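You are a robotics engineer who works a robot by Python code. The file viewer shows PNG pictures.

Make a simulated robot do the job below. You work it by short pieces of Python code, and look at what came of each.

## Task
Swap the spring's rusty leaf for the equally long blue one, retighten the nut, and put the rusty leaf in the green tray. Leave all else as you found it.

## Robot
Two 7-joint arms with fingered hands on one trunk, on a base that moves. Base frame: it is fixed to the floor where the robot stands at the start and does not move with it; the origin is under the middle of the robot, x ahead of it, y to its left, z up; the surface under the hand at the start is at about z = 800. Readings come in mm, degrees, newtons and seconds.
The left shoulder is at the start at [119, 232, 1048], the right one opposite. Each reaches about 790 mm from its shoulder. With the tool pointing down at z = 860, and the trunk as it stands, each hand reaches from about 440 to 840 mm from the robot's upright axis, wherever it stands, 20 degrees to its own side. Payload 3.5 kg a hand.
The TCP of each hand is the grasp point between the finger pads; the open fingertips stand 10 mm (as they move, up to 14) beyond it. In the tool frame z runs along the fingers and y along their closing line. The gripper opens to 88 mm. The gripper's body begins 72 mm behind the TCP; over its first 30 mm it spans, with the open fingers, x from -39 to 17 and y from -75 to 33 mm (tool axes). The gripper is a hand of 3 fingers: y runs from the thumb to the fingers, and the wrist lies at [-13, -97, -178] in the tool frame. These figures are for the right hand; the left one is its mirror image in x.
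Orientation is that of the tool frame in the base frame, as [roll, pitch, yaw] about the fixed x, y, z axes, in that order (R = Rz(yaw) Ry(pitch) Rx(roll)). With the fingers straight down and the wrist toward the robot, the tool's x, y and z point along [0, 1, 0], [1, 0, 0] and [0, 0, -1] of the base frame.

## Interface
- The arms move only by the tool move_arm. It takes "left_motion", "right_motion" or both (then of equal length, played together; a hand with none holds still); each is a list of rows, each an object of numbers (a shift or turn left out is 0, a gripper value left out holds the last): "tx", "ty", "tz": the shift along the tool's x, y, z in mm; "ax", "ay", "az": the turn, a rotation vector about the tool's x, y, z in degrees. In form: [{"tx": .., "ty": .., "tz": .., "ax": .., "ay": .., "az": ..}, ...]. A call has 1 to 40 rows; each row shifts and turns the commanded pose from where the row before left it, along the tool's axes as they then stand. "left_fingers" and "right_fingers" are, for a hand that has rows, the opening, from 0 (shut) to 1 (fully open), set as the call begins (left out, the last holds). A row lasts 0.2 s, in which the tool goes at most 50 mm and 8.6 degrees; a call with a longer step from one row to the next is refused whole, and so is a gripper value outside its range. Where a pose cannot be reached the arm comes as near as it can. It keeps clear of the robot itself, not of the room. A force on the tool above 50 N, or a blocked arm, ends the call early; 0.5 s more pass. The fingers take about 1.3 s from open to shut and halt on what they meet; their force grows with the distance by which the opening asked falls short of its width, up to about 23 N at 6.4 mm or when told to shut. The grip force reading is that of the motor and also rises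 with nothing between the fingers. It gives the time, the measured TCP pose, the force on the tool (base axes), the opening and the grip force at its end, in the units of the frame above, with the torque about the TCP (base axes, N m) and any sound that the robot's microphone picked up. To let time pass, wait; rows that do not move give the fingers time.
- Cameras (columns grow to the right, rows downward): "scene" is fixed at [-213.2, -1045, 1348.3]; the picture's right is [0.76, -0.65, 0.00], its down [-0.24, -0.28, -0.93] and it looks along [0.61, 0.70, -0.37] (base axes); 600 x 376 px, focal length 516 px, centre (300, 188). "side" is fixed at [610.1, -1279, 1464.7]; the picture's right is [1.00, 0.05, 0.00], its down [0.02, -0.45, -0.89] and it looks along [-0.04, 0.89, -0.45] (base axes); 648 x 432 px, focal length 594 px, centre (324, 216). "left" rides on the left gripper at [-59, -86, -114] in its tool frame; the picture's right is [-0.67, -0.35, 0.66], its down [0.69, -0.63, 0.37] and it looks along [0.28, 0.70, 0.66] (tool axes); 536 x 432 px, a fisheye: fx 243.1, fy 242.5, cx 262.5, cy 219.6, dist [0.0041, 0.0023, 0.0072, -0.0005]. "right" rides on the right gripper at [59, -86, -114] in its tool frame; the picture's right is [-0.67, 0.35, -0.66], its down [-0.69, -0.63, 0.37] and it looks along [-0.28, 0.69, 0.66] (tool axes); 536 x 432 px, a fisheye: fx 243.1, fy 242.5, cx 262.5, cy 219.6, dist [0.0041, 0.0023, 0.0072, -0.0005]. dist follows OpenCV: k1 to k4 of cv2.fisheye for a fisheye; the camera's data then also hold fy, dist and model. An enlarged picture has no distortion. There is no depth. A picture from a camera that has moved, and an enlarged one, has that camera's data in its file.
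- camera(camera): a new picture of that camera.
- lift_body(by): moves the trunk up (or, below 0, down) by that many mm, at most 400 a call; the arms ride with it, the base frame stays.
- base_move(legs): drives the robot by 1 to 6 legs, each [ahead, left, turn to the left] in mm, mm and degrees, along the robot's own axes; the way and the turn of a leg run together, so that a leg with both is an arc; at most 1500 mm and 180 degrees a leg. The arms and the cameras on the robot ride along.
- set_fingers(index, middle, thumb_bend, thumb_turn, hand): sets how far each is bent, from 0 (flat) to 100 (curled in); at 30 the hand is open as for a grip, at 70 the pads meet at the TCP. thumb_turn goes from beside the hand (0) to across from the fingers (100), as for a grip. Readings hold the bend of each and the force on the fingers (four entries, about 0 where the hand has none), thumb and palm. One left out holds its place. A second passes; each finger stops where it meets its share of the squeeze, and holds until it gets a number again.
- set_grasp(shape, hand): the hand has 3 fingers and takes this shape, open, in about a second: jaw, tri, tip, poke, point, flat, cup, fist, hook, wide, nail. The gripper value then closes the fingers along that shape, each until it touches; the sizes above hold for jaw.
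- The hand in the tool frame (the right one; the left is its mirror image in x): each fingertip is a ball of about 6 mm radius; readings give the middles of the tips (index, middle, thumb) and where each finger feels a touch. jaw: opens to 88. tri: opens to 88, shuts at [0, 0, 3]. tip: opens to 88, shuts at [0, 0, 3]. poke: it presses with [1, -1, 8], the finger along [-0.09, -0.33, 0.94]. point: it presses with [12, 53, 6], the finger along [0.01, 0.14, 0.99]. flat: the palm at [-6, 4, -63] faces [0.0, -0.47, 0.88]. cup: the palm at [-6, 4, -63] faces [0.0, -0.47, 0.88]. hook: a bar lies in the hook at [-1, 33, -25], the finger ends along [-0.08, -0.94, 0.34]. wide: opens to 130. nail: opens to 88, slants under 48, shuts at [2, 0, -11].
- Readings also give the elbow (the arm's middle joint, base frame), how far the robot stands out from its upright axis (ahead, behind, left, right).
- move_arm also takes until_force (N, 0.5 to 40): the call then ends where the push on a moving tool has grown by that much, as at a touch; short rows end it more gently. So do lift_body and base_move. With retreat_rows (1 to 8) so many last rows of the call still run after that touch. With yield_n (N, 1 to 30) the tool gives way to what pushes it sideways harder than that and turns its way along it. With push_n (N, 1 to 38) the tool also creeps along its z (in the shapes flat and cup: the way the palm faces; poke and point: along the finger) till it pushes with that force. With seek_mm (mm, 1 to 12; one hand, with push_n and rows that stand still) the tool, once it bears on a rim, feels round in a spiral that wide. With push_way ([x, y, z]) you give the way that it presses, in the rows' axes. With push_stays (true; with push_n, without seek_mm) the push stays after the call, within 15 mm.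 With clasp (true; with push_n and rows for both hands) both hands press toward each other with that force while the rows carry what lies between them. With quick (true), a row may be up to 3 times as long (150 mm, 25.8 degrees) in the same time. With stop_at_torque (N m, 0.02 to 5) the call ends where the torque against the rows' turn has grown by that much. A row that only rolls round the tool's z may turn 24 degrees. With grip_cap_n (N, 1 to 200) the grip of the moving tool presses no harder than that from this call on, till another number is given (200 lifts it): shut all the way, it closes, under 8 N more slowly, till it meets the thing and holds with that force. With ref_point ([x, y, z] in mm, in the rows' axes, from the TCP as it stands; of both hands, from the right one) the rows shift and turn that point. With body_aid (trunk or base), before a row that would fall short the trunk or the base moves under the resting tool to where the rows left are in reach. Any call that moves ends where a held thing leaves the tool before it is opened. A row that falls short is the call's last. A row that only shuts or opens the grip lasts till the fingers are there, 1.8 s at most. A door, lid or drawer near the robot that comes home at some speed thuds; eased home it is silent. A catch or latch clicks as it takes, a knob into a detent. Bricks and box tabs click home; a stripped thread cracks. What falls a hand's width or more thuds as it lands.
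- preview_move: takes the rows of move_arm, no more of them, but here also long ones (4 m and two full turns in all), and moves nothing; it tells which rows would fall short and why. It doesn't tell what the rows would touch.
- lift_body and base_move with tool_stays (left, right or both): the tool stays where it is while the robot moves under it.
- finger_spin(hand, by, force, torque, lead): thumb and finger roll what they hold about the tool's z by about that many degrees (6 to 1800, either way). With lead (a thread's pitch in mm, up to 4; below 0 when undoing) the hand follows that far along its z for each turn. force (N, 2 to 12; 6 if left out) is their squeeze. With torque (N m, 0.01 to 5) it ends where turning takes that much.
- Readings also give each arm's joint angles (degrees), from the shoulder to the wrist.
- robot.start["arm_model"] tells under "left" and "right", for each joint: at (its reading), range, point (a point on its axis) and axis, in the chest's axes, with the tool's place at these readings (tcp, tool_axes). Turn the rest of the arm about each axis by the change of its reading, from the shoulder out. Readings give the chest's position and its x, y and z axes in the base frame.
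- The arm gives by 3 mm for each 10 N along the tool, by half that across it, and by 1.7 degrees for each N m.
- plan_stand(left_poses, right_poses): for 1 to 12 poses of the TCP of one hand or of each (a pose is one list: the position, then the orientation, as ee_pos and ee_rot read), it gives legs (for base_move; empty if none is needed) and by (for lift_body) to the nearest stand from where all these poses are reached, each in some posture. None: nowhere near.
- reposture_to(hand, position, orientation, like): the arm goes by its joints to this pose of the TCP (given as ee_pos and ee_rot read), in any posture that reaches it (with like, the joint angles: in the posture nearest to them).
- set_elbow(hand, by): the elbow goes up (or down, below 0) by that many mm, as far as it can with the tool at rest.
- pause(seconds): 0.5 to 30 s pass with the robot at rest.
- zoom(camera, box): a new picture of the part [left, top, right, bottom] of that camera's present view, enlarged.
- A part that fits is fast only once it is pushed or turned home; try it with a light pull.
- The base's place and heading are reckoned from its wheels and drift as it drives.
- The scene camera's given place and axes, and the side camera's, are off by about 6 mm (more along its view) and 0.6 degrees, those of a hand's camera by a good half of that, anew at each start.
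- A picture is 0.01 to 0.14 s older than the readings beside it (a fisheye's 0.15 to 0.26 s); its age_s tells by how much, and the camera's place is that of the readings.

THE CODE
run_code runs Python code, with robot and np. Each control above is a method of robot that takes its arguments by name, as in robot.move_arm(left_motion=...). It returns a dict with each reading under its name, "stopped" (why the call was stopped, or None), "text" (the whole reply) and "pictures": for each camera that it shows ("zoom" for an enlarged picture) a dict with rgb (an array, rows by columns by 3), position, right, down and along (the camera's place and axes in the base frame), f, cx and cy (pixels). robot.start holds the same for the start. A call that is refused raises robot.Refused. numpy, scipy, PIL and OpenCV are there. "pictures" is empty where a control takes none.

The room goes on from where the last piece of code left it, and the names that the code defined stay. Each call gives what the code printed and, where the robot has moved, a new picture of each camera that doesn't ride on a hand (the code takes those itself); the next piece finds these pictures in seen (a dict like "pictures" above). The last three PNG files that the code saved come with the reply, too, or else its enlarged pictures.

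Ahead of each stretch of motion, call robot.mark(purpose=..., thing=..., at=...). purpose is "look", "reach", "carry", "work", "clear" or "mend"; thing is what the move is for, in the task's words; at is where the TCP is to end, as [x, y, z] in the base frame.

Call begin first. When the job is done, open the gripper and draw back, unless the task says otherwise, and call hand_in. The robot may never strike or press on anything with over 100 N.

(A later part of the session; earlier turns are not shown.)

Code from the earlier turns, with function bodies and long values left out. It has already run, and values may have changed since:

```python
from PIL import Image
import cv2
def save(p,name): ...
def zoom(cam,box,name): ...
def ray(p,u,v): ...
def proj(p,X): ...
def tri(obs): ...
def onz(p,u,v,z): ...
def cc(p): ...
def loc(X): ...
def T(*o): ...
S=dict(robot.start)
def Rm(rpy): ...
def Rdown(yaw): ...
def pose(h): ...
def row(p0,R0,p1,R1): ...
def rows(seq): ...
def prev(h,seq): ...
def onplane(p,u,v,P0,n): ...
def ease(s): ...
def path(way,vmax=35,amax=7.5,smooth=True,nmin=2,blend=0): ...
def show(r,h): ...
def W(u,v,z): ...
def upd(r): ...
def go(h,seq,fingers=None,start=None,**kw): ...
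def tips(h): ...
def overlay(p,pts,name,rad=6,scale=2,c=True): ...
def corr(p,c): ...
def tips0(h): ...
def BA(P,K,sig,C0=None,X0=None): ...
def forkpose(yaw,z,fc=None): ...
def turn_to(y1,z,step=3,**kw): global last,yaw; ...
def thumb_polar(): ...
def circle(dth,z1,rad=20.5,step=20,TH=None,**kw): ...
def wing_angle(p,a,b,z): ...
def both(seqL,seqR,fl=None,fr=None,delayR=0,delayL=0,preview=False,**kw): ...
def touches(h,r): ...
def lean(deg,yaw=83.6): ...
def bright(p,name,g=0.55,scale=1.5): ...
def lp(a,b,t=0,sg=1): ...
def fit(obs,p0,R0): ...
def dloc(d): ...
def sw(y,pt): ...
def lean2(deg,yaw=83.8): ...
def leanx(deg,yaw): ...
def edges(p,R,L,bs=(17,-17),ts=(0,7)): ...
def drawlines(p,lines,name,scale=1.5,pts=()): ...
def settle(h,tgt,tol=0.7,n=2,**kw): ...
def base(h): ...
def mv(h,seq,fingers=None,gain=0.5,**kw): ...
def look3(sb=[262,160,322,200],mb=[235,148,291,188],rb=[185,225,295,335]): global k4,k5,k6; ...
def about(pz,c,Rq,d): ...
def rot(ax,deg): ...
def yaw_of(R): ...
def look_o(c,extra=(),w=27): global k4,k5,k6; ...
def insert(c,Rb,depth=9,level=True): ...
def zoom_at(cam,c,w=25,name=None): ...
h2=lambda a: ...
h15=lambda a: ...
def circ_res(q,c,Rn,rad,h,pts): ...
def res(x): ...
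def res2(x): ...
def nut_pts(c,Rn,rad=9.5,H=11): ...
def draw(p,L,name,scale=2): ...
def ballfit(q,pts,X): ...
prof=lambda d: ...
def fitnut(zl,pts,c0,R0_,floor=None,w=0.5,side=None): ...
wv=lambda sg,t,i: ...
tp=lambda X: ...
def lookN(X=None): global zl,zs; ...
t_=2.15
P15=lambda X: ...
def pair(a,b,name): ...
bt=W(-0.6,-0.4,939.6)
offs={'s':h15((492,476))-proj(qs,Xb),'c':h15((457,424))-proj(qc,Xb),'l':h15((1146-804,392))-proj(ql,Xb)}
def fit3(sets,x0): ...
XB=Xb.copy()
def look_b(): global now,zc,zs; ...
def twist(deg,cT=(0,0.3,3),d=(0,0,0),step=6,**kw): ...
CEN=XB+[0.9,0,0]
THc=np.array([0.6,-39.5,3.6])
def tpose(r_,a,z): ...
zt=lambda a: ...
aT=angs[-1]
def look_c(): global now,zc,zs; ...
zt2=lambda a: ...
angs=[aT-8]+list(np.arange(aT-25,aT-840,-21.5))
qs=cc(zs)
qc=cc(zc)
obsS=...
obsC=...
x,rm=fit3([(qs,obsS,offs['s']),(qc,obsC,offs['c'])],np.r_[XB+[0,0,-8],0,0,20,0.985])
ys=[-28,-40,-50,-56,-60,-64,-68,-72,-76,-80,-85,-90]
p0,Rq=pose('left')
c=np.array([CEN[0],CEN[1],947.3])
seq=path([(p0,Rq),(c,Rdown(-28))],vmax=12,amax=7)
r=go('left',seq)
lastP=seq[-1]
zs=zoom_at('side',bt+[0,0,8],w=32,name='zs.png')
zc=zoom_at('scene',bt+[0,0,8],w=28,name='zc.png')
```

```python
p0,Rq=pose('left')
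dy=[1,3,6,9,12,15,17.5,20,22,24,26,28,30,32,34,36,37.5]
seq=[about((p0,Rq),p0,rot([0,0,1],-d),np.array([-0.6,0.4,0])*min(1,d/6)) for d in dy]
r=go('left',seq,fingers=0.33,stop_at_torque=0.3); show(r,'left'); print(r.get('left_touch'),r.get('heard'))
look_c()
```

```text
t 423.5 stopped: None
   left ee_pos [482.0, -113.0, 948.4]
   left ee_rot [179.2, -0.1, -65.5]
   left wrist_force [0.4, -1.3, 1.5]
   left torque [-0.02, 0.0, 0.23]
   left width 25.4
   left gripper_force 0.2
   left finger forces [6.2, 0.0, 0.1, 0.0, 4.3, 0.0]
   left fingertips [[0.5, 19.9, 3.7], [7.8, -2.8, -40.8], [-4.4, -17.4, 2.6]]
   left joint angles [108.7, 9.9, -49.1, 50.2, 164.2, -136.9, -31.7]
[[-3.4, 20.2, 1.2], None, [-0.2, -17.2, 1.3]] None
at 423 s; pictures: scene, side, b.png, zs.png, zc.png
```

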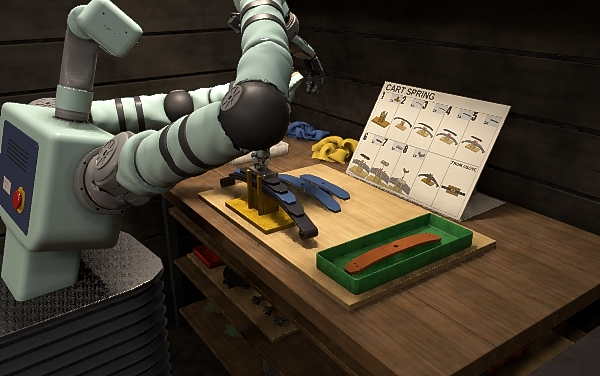

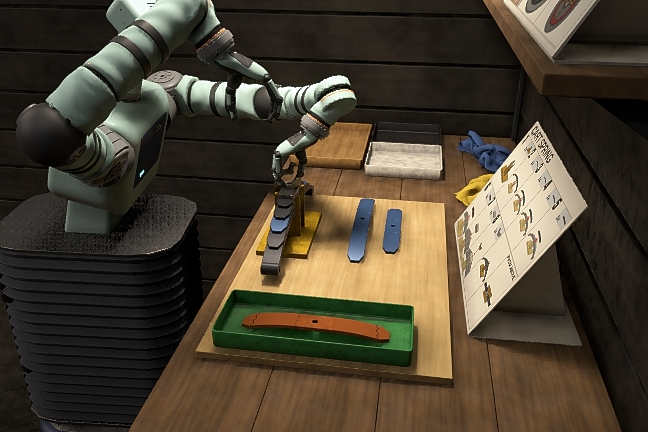

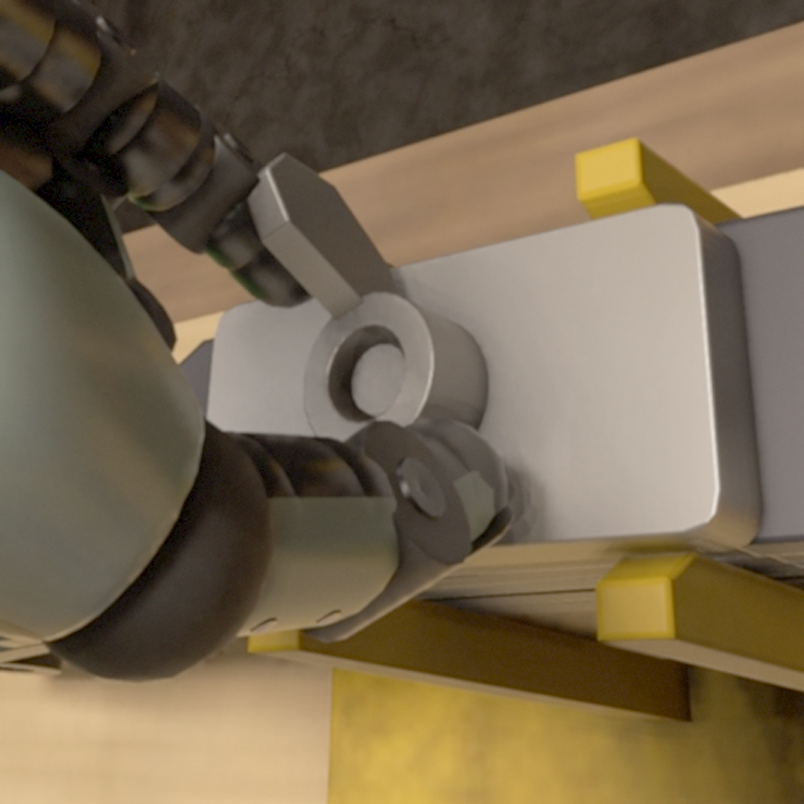

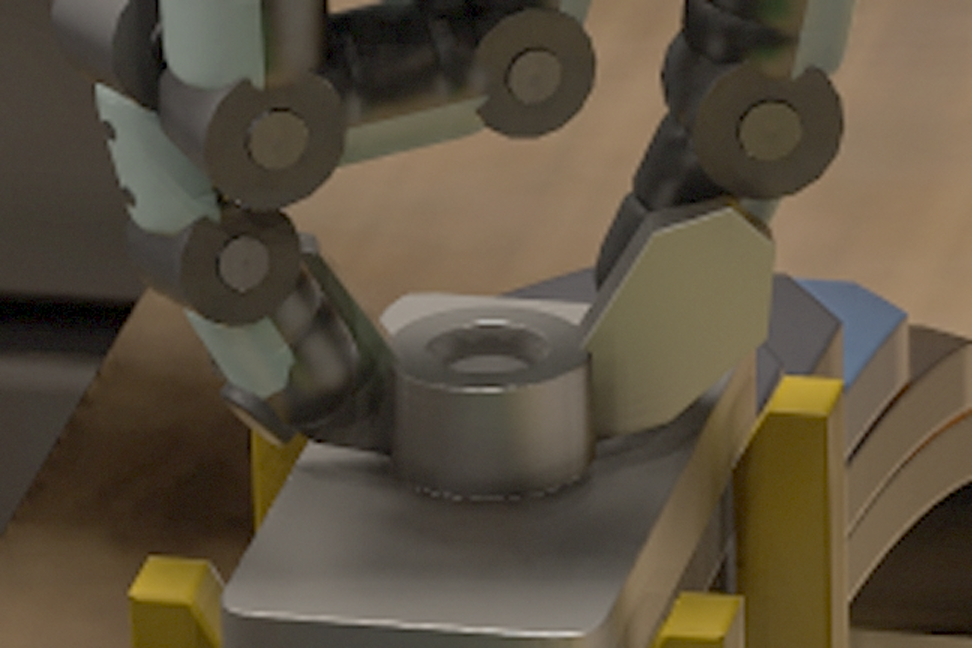

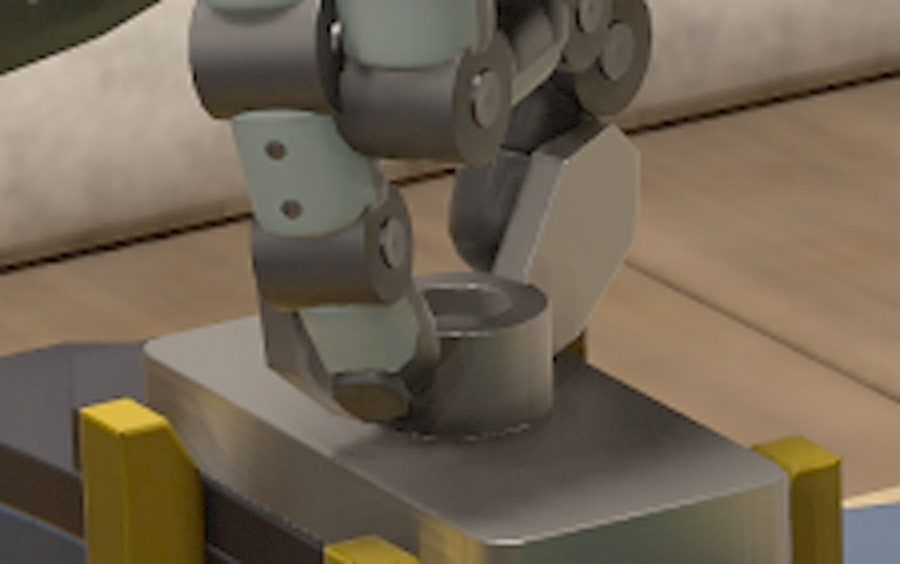

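```python
p0,Rq=pose('left'); cB=p0+Rq@np.array([0,0,3.])
def variant(dyaw,ly,lx,n=8):
    out=[]
    for u in np.linspace(0,1,n+1)[1:]:
        Rn=rot([0,0,1],dyaw*u)@Rq@rot([0,1,0],ly*u)@rot([1,0,0],lx*u); out.append((cB-Rn@np.array([0,0,3.]),Rn))
    return out
for ly,lx in[(0,0),(10,0),(-10,0),(0,8),(0,-8)]:
    print(ly,lx,prev('left',variant(-20,ly,lx))['text'][:150].replace('\n',' | '))
```

```text
0 0 left hand would fall short: row 2 (row 2: joint 5 at its end (1 is at the shoulder); short by 2.0 mm and 3.0 degrees; another posture of the arm reach
10 0 left hand would fall short: row 5, 7 (row 5: joint 5 at its end (1 is at the shoulder); short by 2.0 mm and 3.0 degrees; another posture of the arm re
-10 0 every row is in reach | left fingertips at the last pose, as now bent (base frame): [[460.0, -116.0, 945.0], [485.0, -129.0, 986.0], [497.0, -109.0, 946
0 8 left hand would fall short: row 6, 8 (row 6: joint 5 at its end (1 is at the shoulder); short by 3.0 mm and 3.0 degrees; another posture of the arm re
0 -8 every row is in reach | left fingertips at the last pose, as now bent (base frame): [[461.0, -116.0, 947.0], [490.0, -121.0, 988.0], [497.0, -108.0, 943
at 423 s; pictures: scene, side
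```

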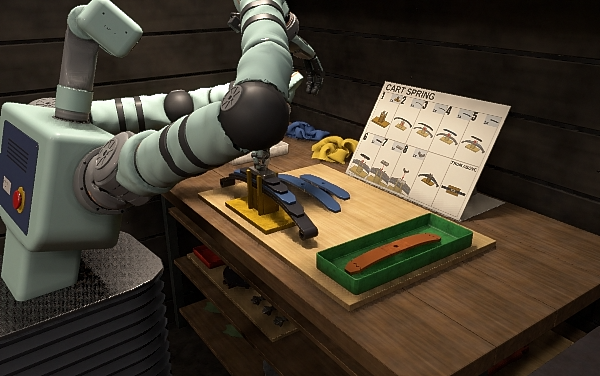

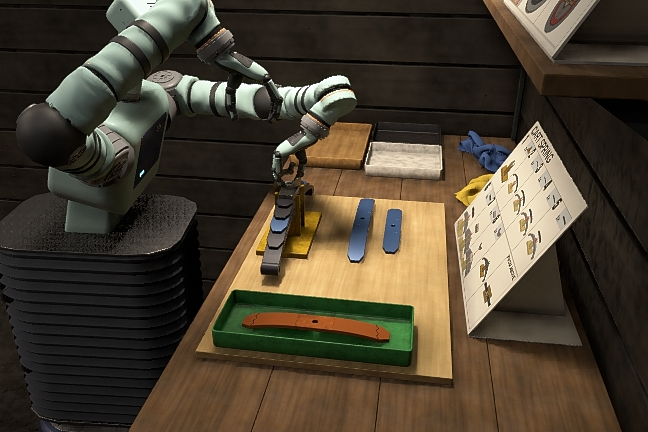

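```python
seq=variant(-20,-7,-3,n=10); t=prev('left',seq)['text']; print(t[:60])
if not t.startswith('every'): seq=variant(-20,-10,0,n=10)
r=go('left',seq,stop_at_torque=0.17); show(r,'left'); print(r.get('left_touch'),r.get('heard'))
look_c()
```

```text
every row is in reach
left fingertips at the last pose, as n
t 425.9 stopped: None
   left ee_pos [488.4, -114.7, 942.7]
   left ee_rot [179.5, -0.1, -68.1]
   left wrist_force [-2.4, 5.5, 2.8]
   left torque [-0.02, -0.01, 0.07]
   left width 26.1
   left gripper_force 0.7
   left finger forces [0.7, 0.0, 0.1, 0.0, 5.2, 0.0]
   left fingertips [[-0.2, 21.2, 3.9], [7.8, -2.8, -40.8], [-5.1, -17.8, 1.8]]
   left joint angles [106.6, 3.2, -36.2, 43.3, 163.4, -154.3, -22.5]
[[-1.7, 17.0, 3.6], None, [-1.8, -17.3, -2.8]] None
at 426 s; pictures: scene, side, b.png, zs.png, zc.png
```

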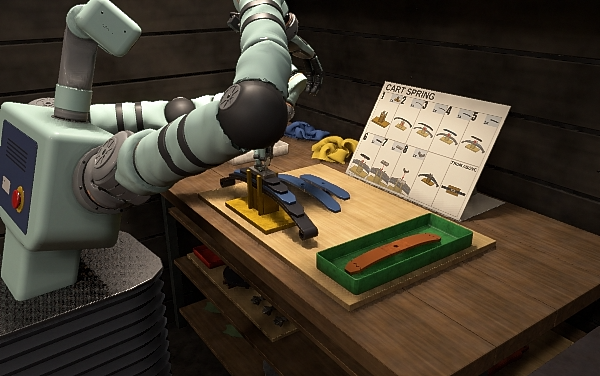

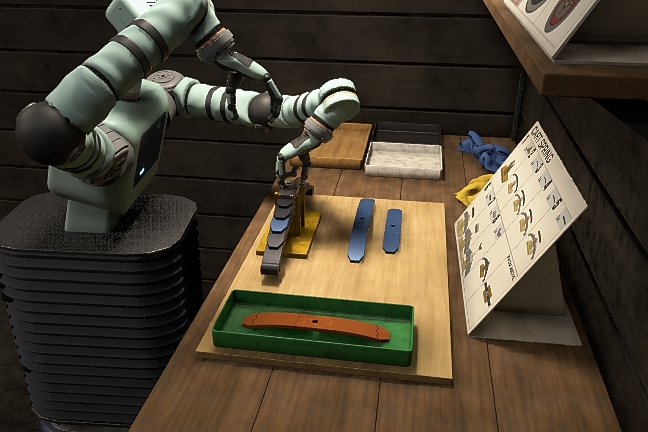

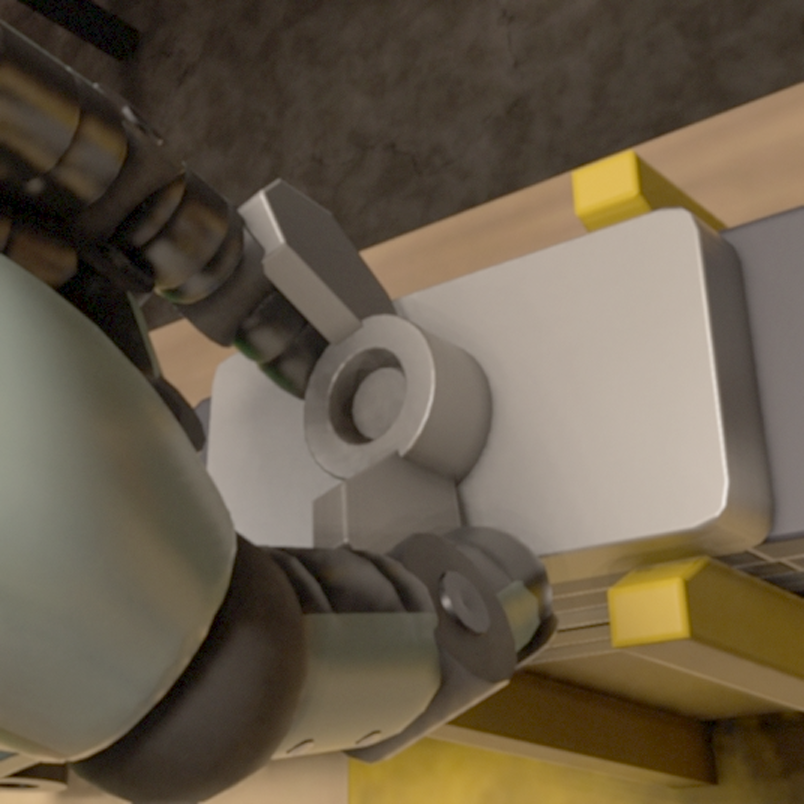

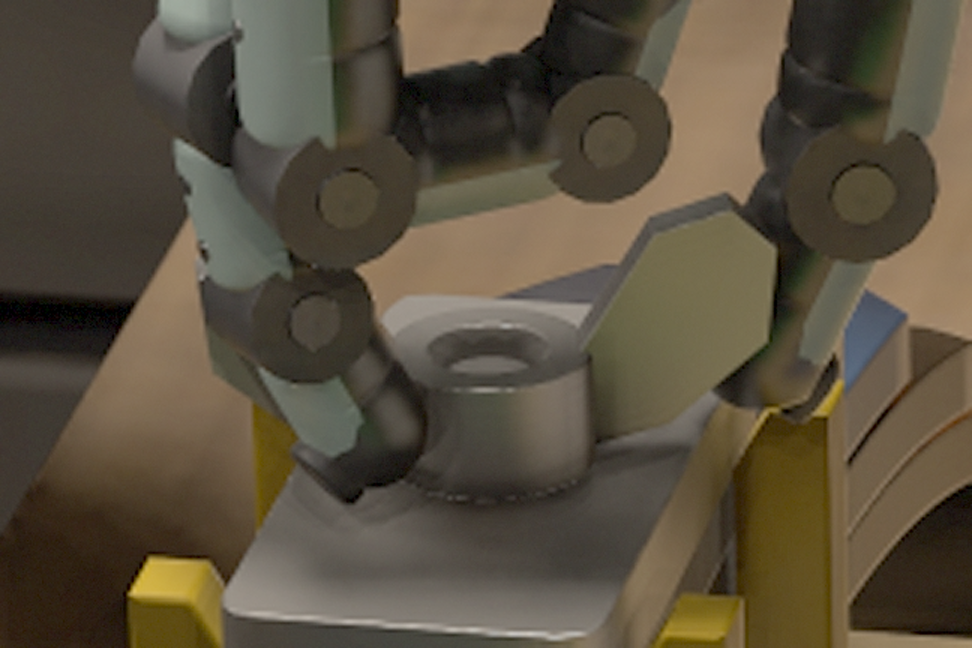

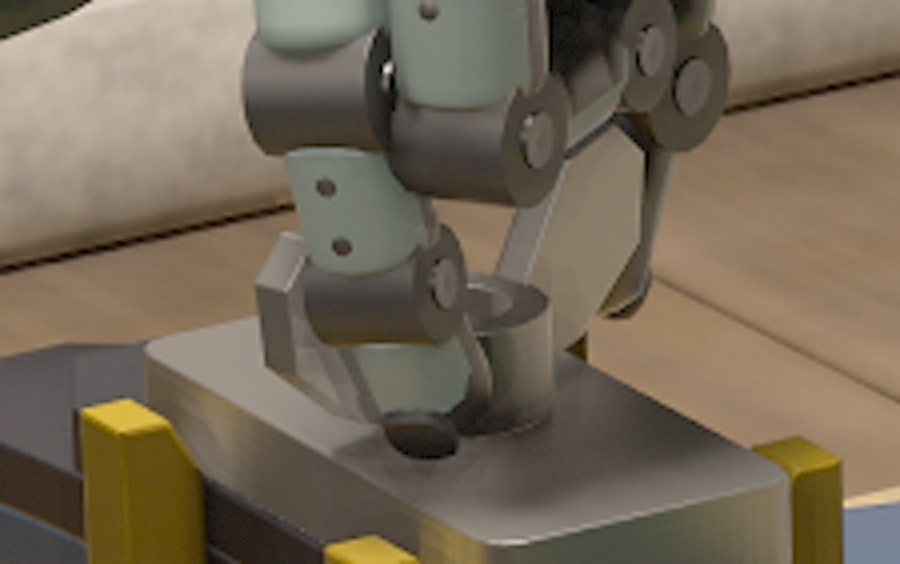

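```python
print(r['text'][:2500])
print(robot.preview_move(left_motion=[{}])['text'])
print(tips('left'))
```

```text
time: 425.9
left_ee_pos: [488.4, -114.7, 942.7]
left_ee_rot: [179.5, -0.1, -68.1]
left_wrist_force: [-2.4, 5.5, 2.8]
left_torque: [-0.02, -0.01, 0.07]
left_width: 26.1
left_gripper_force: 0.7
left_shape: tip
left_bend: [56.0, 94.0, 59.0, 98.0]
left_finger forces: [0.7, 0.0, 0.1, 0.0, 5.2, 0.0]
left_fingertips: [[-0.2, 21.2, 3.9], [7.8, -2.8, -40.8], [-5.1, -17.8, 1.8]]
left_touch: [[-1.7, 17.0, 3.6], -, [-1.8, -17.3, -2.8]]
left_joint angles: [106.6, 3.2, -36.2, 43.3, 163.4, -154.3, -22.5]
left_elbow: [398.0, 117.9, 1033.6]
right_ee_pos: [440.8, -292.0, 1148.6]
right_ee_rot: [-179.7, -0.5, 90.0]
right_wrist_force: [0.1, 0.9, -0.9]
right_torque: [0.01, -0.02, -0.01]
right_width: 50.7
right_gripper_force: 0.1
right_shape: jaw
right_bend: [47.0, 47.0, 47.0, 100.0]
right_finger forces: [0.1, 0.0, 0.1, 0.0, 0.0, 0.1]
right_fingertips: [[5.5, 31.1, 3.8], [-9.9, 30.9, 2.9], [0.3, -31.4, 2.6]]
right_joint angles: [154.1, 100.5, -89.4, 115.3, -113.3, 113.3, -169.7]
right_elbow: [181.2, -496.8, 1183.5]
left joints allow a turn about the tool's z of: [0.0, -190.0]
trunk travel left (down, up): [-120.0, 335.0]
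robot x, y, heading: [4.6, 2.4, -0.3]
stands out: [643.0, 238.0, 312.0, 566.0]
chest position: [61.0, -1.0, 1033.6]
chest axes: [[0.9566, 0.0003, -0.2914], [0.0, 1.0, 0.0008], [0.2914, -0.0008, 0.9566]]
every row is in reach
left fingertips at the last pose, as now bent (base frame): [[469.0, -123.0, 938.0], [494.0, -121.0, 983.0], [503.0, -104.0, 940.0]]
[array([ 468.63, -122.44,  938.98]), array([ 494.21, -120.69,  983.49]), array([ 503.  , -103.34,  940.74])]
at 426 s; pictures: scene, side
```

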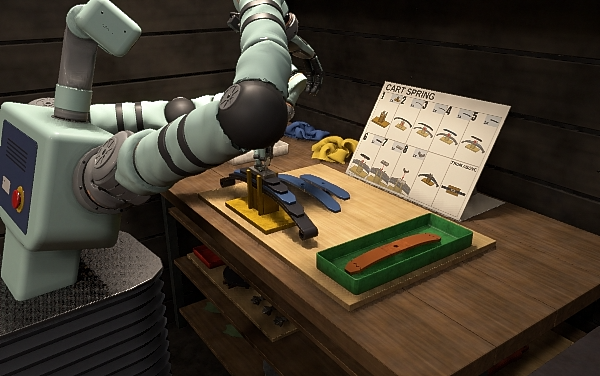

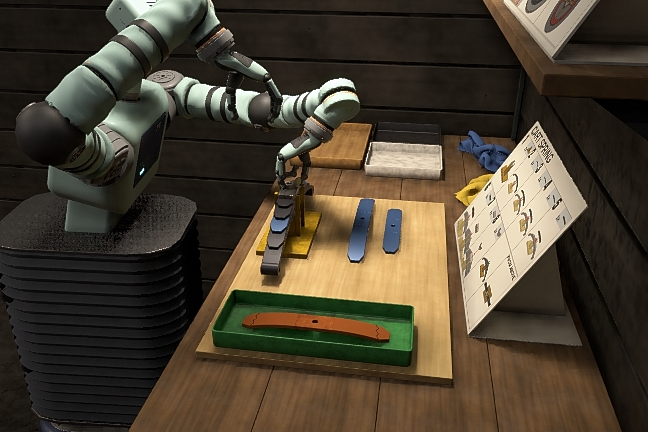

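```python
print(rows([(p0,Rq)]+seq)[:2])
print([k for k in r if k not in S or k.startswith('stopp') or 'short' in k]); print(r['text'][2400:])
qs=cc(zs); qc=cc(zc)
obsS=[((0,0,11),(489,348)),(wv(1,-t_,4),(650,235)),(wv(1,-t_,3),(731,208)),(wv(1,-t_,2),(775,246)),(wv(1,-t_,1),(770,342)),(wv(1,t_,3),(724,194))]
obsC=[(wv(-1,t_,3),(283,232)),(wv(-1,t_,2),(257,283)),(wv(-1,-t_,2),(287,290)),(wv(-1,t_,1),(264,365)),(wv(-1,-t_,1),(294,375))]
x,rm=fit3([(qs,obsS,offs['s']),(qc,obsC,offs['c'])],np.r_[XB+[0,0,-8],0,0,10,0.985]); print(x.round(2),rm)
```

```text
[{'tx': 0.038641193543896016, 'ty': -0.014576572385130378, 'tz': 0.00028428318629859957, 'ax': -0.29124002283710226, 'ay': -0.7330870037950916, 'az': 1.997889224834579}, {'tx': 0.03916538349997041, 'ty': -0.013289546506775, 'tz': 0.00028510343261062537, 'ax': -0.26680913037033127, 'ay': -0.7435356828174469, 'az': 1.9937672129044754}]
['stopped']

[ 478.65 -112.63  932.13    1.16   -0.29    9.28    0.99] 1.624651816827448
at 426 s; pictures: none, as the robot has not moved
```

```python
p0,Rq=pose('left'); cA=np.array([481.,-112.7,p0[2]])
w1=about((p0,Rq),cA,rot([0,0,1],12),np.array([-2,0,10.])); w2=(np.array([482,-112,1000.]),Rdown(-40))
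park=(np.array([466,240,1120.]),Rdown(60))
seq=path([(p0,Rq),w1,w2,(np.array([478,-40,1050.]),Rdown(-15)),park],vmax=38,amax=7.5,blend=0); 
print(len(seq),[ (s[0].round(0),round(yaw_of(s[1]))) for s in seq[:6]])
pv=prev('left',seq)['text']; print(pv[:200])
robot.mark(purpose='clear',thing='the nut',at=[466,240,1120])
if pv.startswith('every'):
    r=upd(robot.move_arm(left_motion=rows([(p0,Rq)]+seq),left_fingers=1.0,right_motion=[{}]*len(seq),right_fingers=1.0)); show(r,'left'); print(r.get('heard'),r['right_width'])
    zs=zoom_at('side',bt+[0,0,0],w=26,name='zs.png'); zc=zoom_at('scene',bt+[0,0,-10],w=26,name='zc.png')
    z3=zoom('scene',[190,140,350,260],'z3.png'); bright(z3,'z3.png',scale=2)
```

```text
21 [(array([ 488., -115.,  944.]), -67), (array([ 488., -114.,  947.]), -63), (array([ 487., -113.,  952.]), -57), (array([ 485., -113.,  970.]), -50), (array([ 483., -112.,  991.]), -43), (array([ 481., -101., 1008.]), -36)]
every row is in reach
left fingertips at the last pose, as now bent (base frame): [[486.0, 229.0, 1115.0], [470.0, 248.0, 1161.0], [450.0, 244.0, 1118.0]]
t 430.5 stopped: None
   left ee_pos [468.1, 239.7, 1119.2]
   left ee_rot [-179.9, 0.1, 59.7]
   left wrist_force [0.6, 0.1, 0.5]
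   left torque [-0.01, 0.05, -0.02]
   left width 88.0
   left gripper_force 0.1
   left finger forces [0.0, 0.0, 0.0, 0.1, 0.0, 0.1]
   left fingertips [[0.8, 49.2, 2.2], [7.8, -3.1, -40.2], [0.6, -50.4, 1.2]]
   left joint angles [101.2, 89.3, -33.8, 111.3, 142.0, -110.3, 60.9]
None 82.5
at 430 s; pictures: scene, side, zs.png, zc.png, z3.png
```

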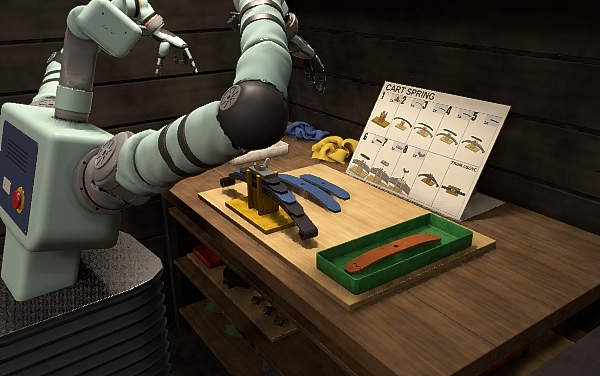

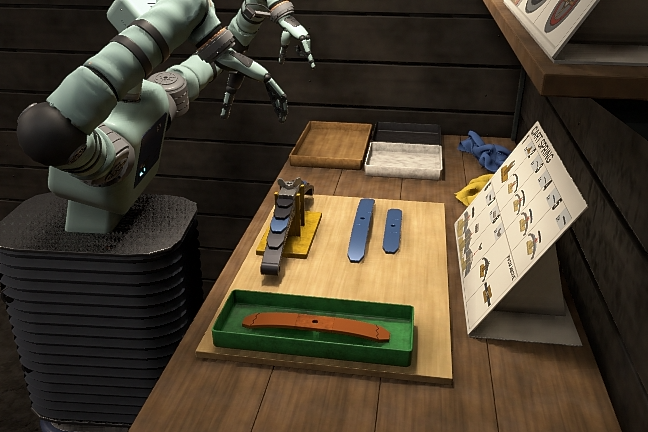

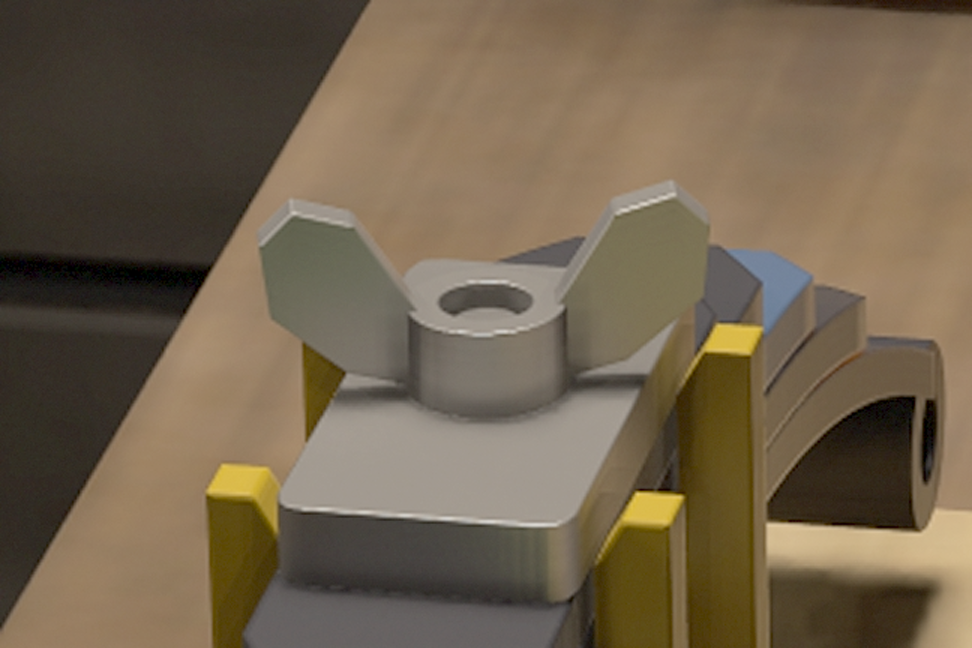

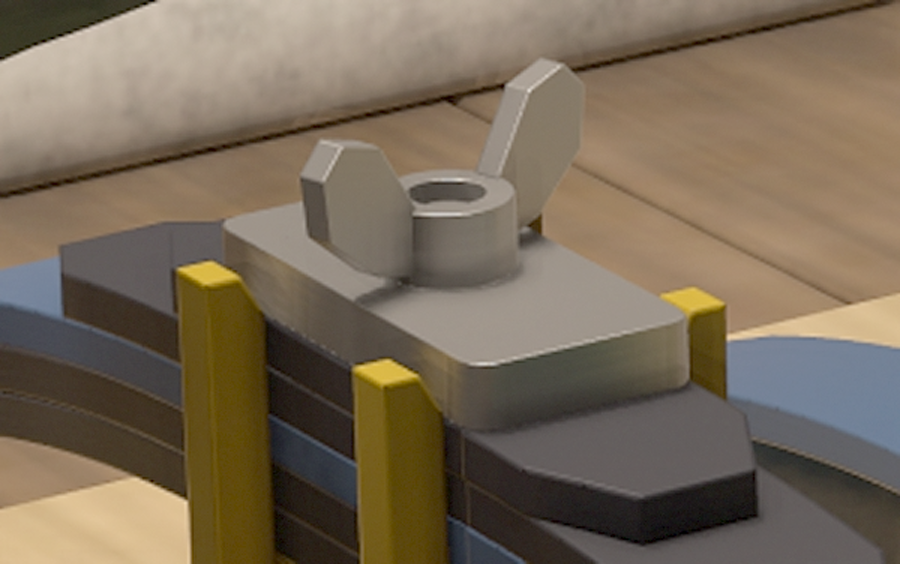

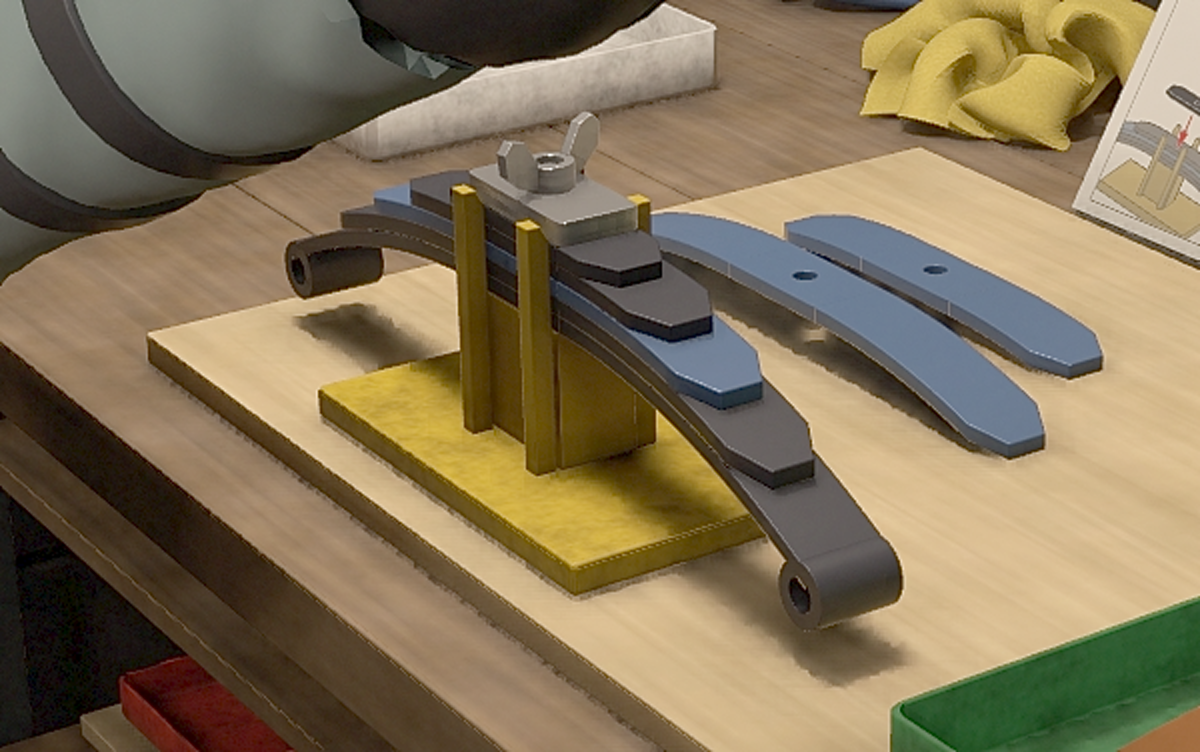

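```python
g=lambda p:np.clip((np.asarray(p['rgb'])/255.)**0.6*255,0,255).astype(np.uint8)
for cam in('side','scene'):
    a=g(robot.start['pictures'][cam]); b=g(robot.camera(camera=cam)['pictures'][cam])
    Image.fromarray(cv2.resize(np.hstack([a,b]),None,fx=1.4,fy=1.4,interpolation=cv2.INTER_CUBIC)).save(cam+'_cmp.png')
z4=zoom('side',[190,170,450,380],'z4.png'); bright(z4,'z4.png',scale=1.6)
```

```text
at 430 s; pictures: side_cmp.png, scene_cmp.png, z4.png
```

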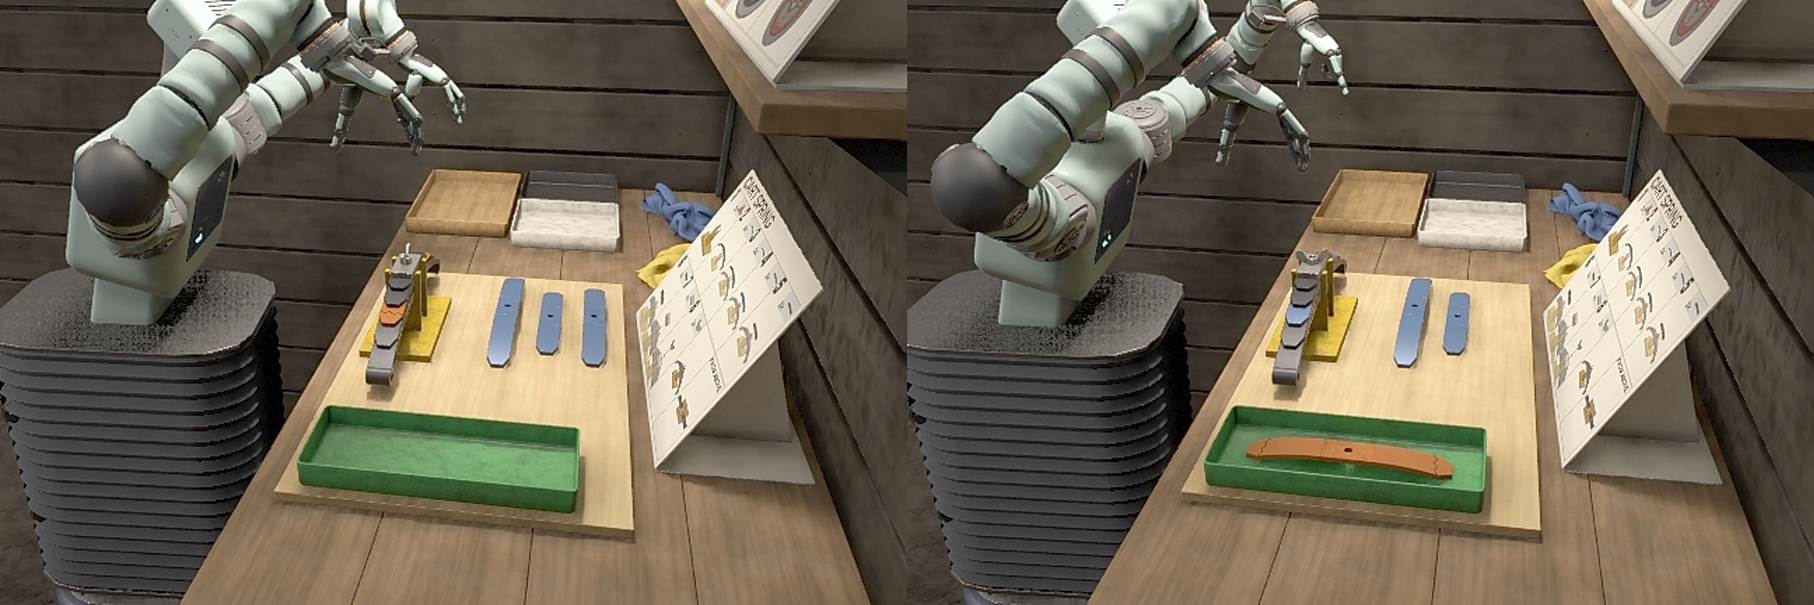

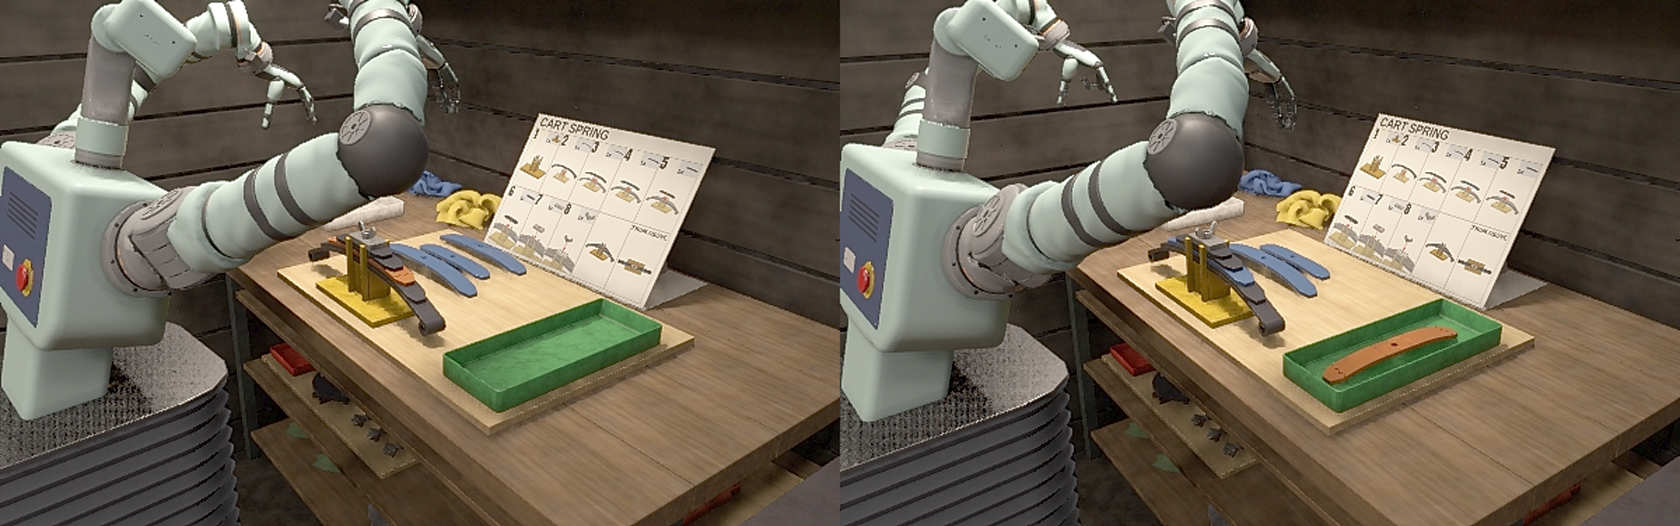

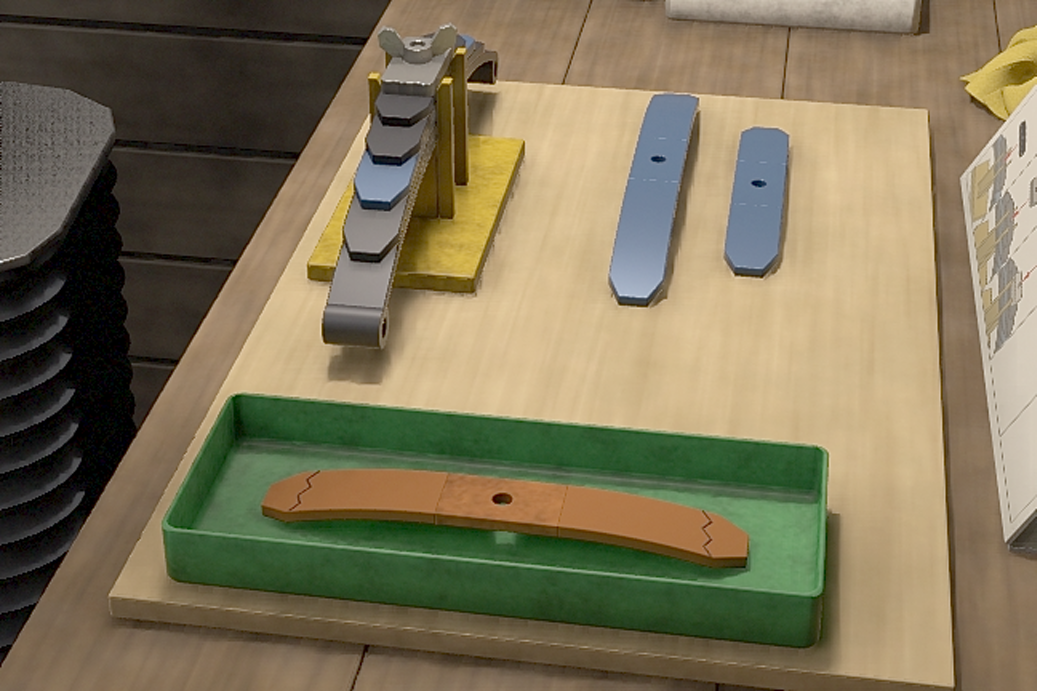

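Request:
hand_in()

```text
Handed in.
```

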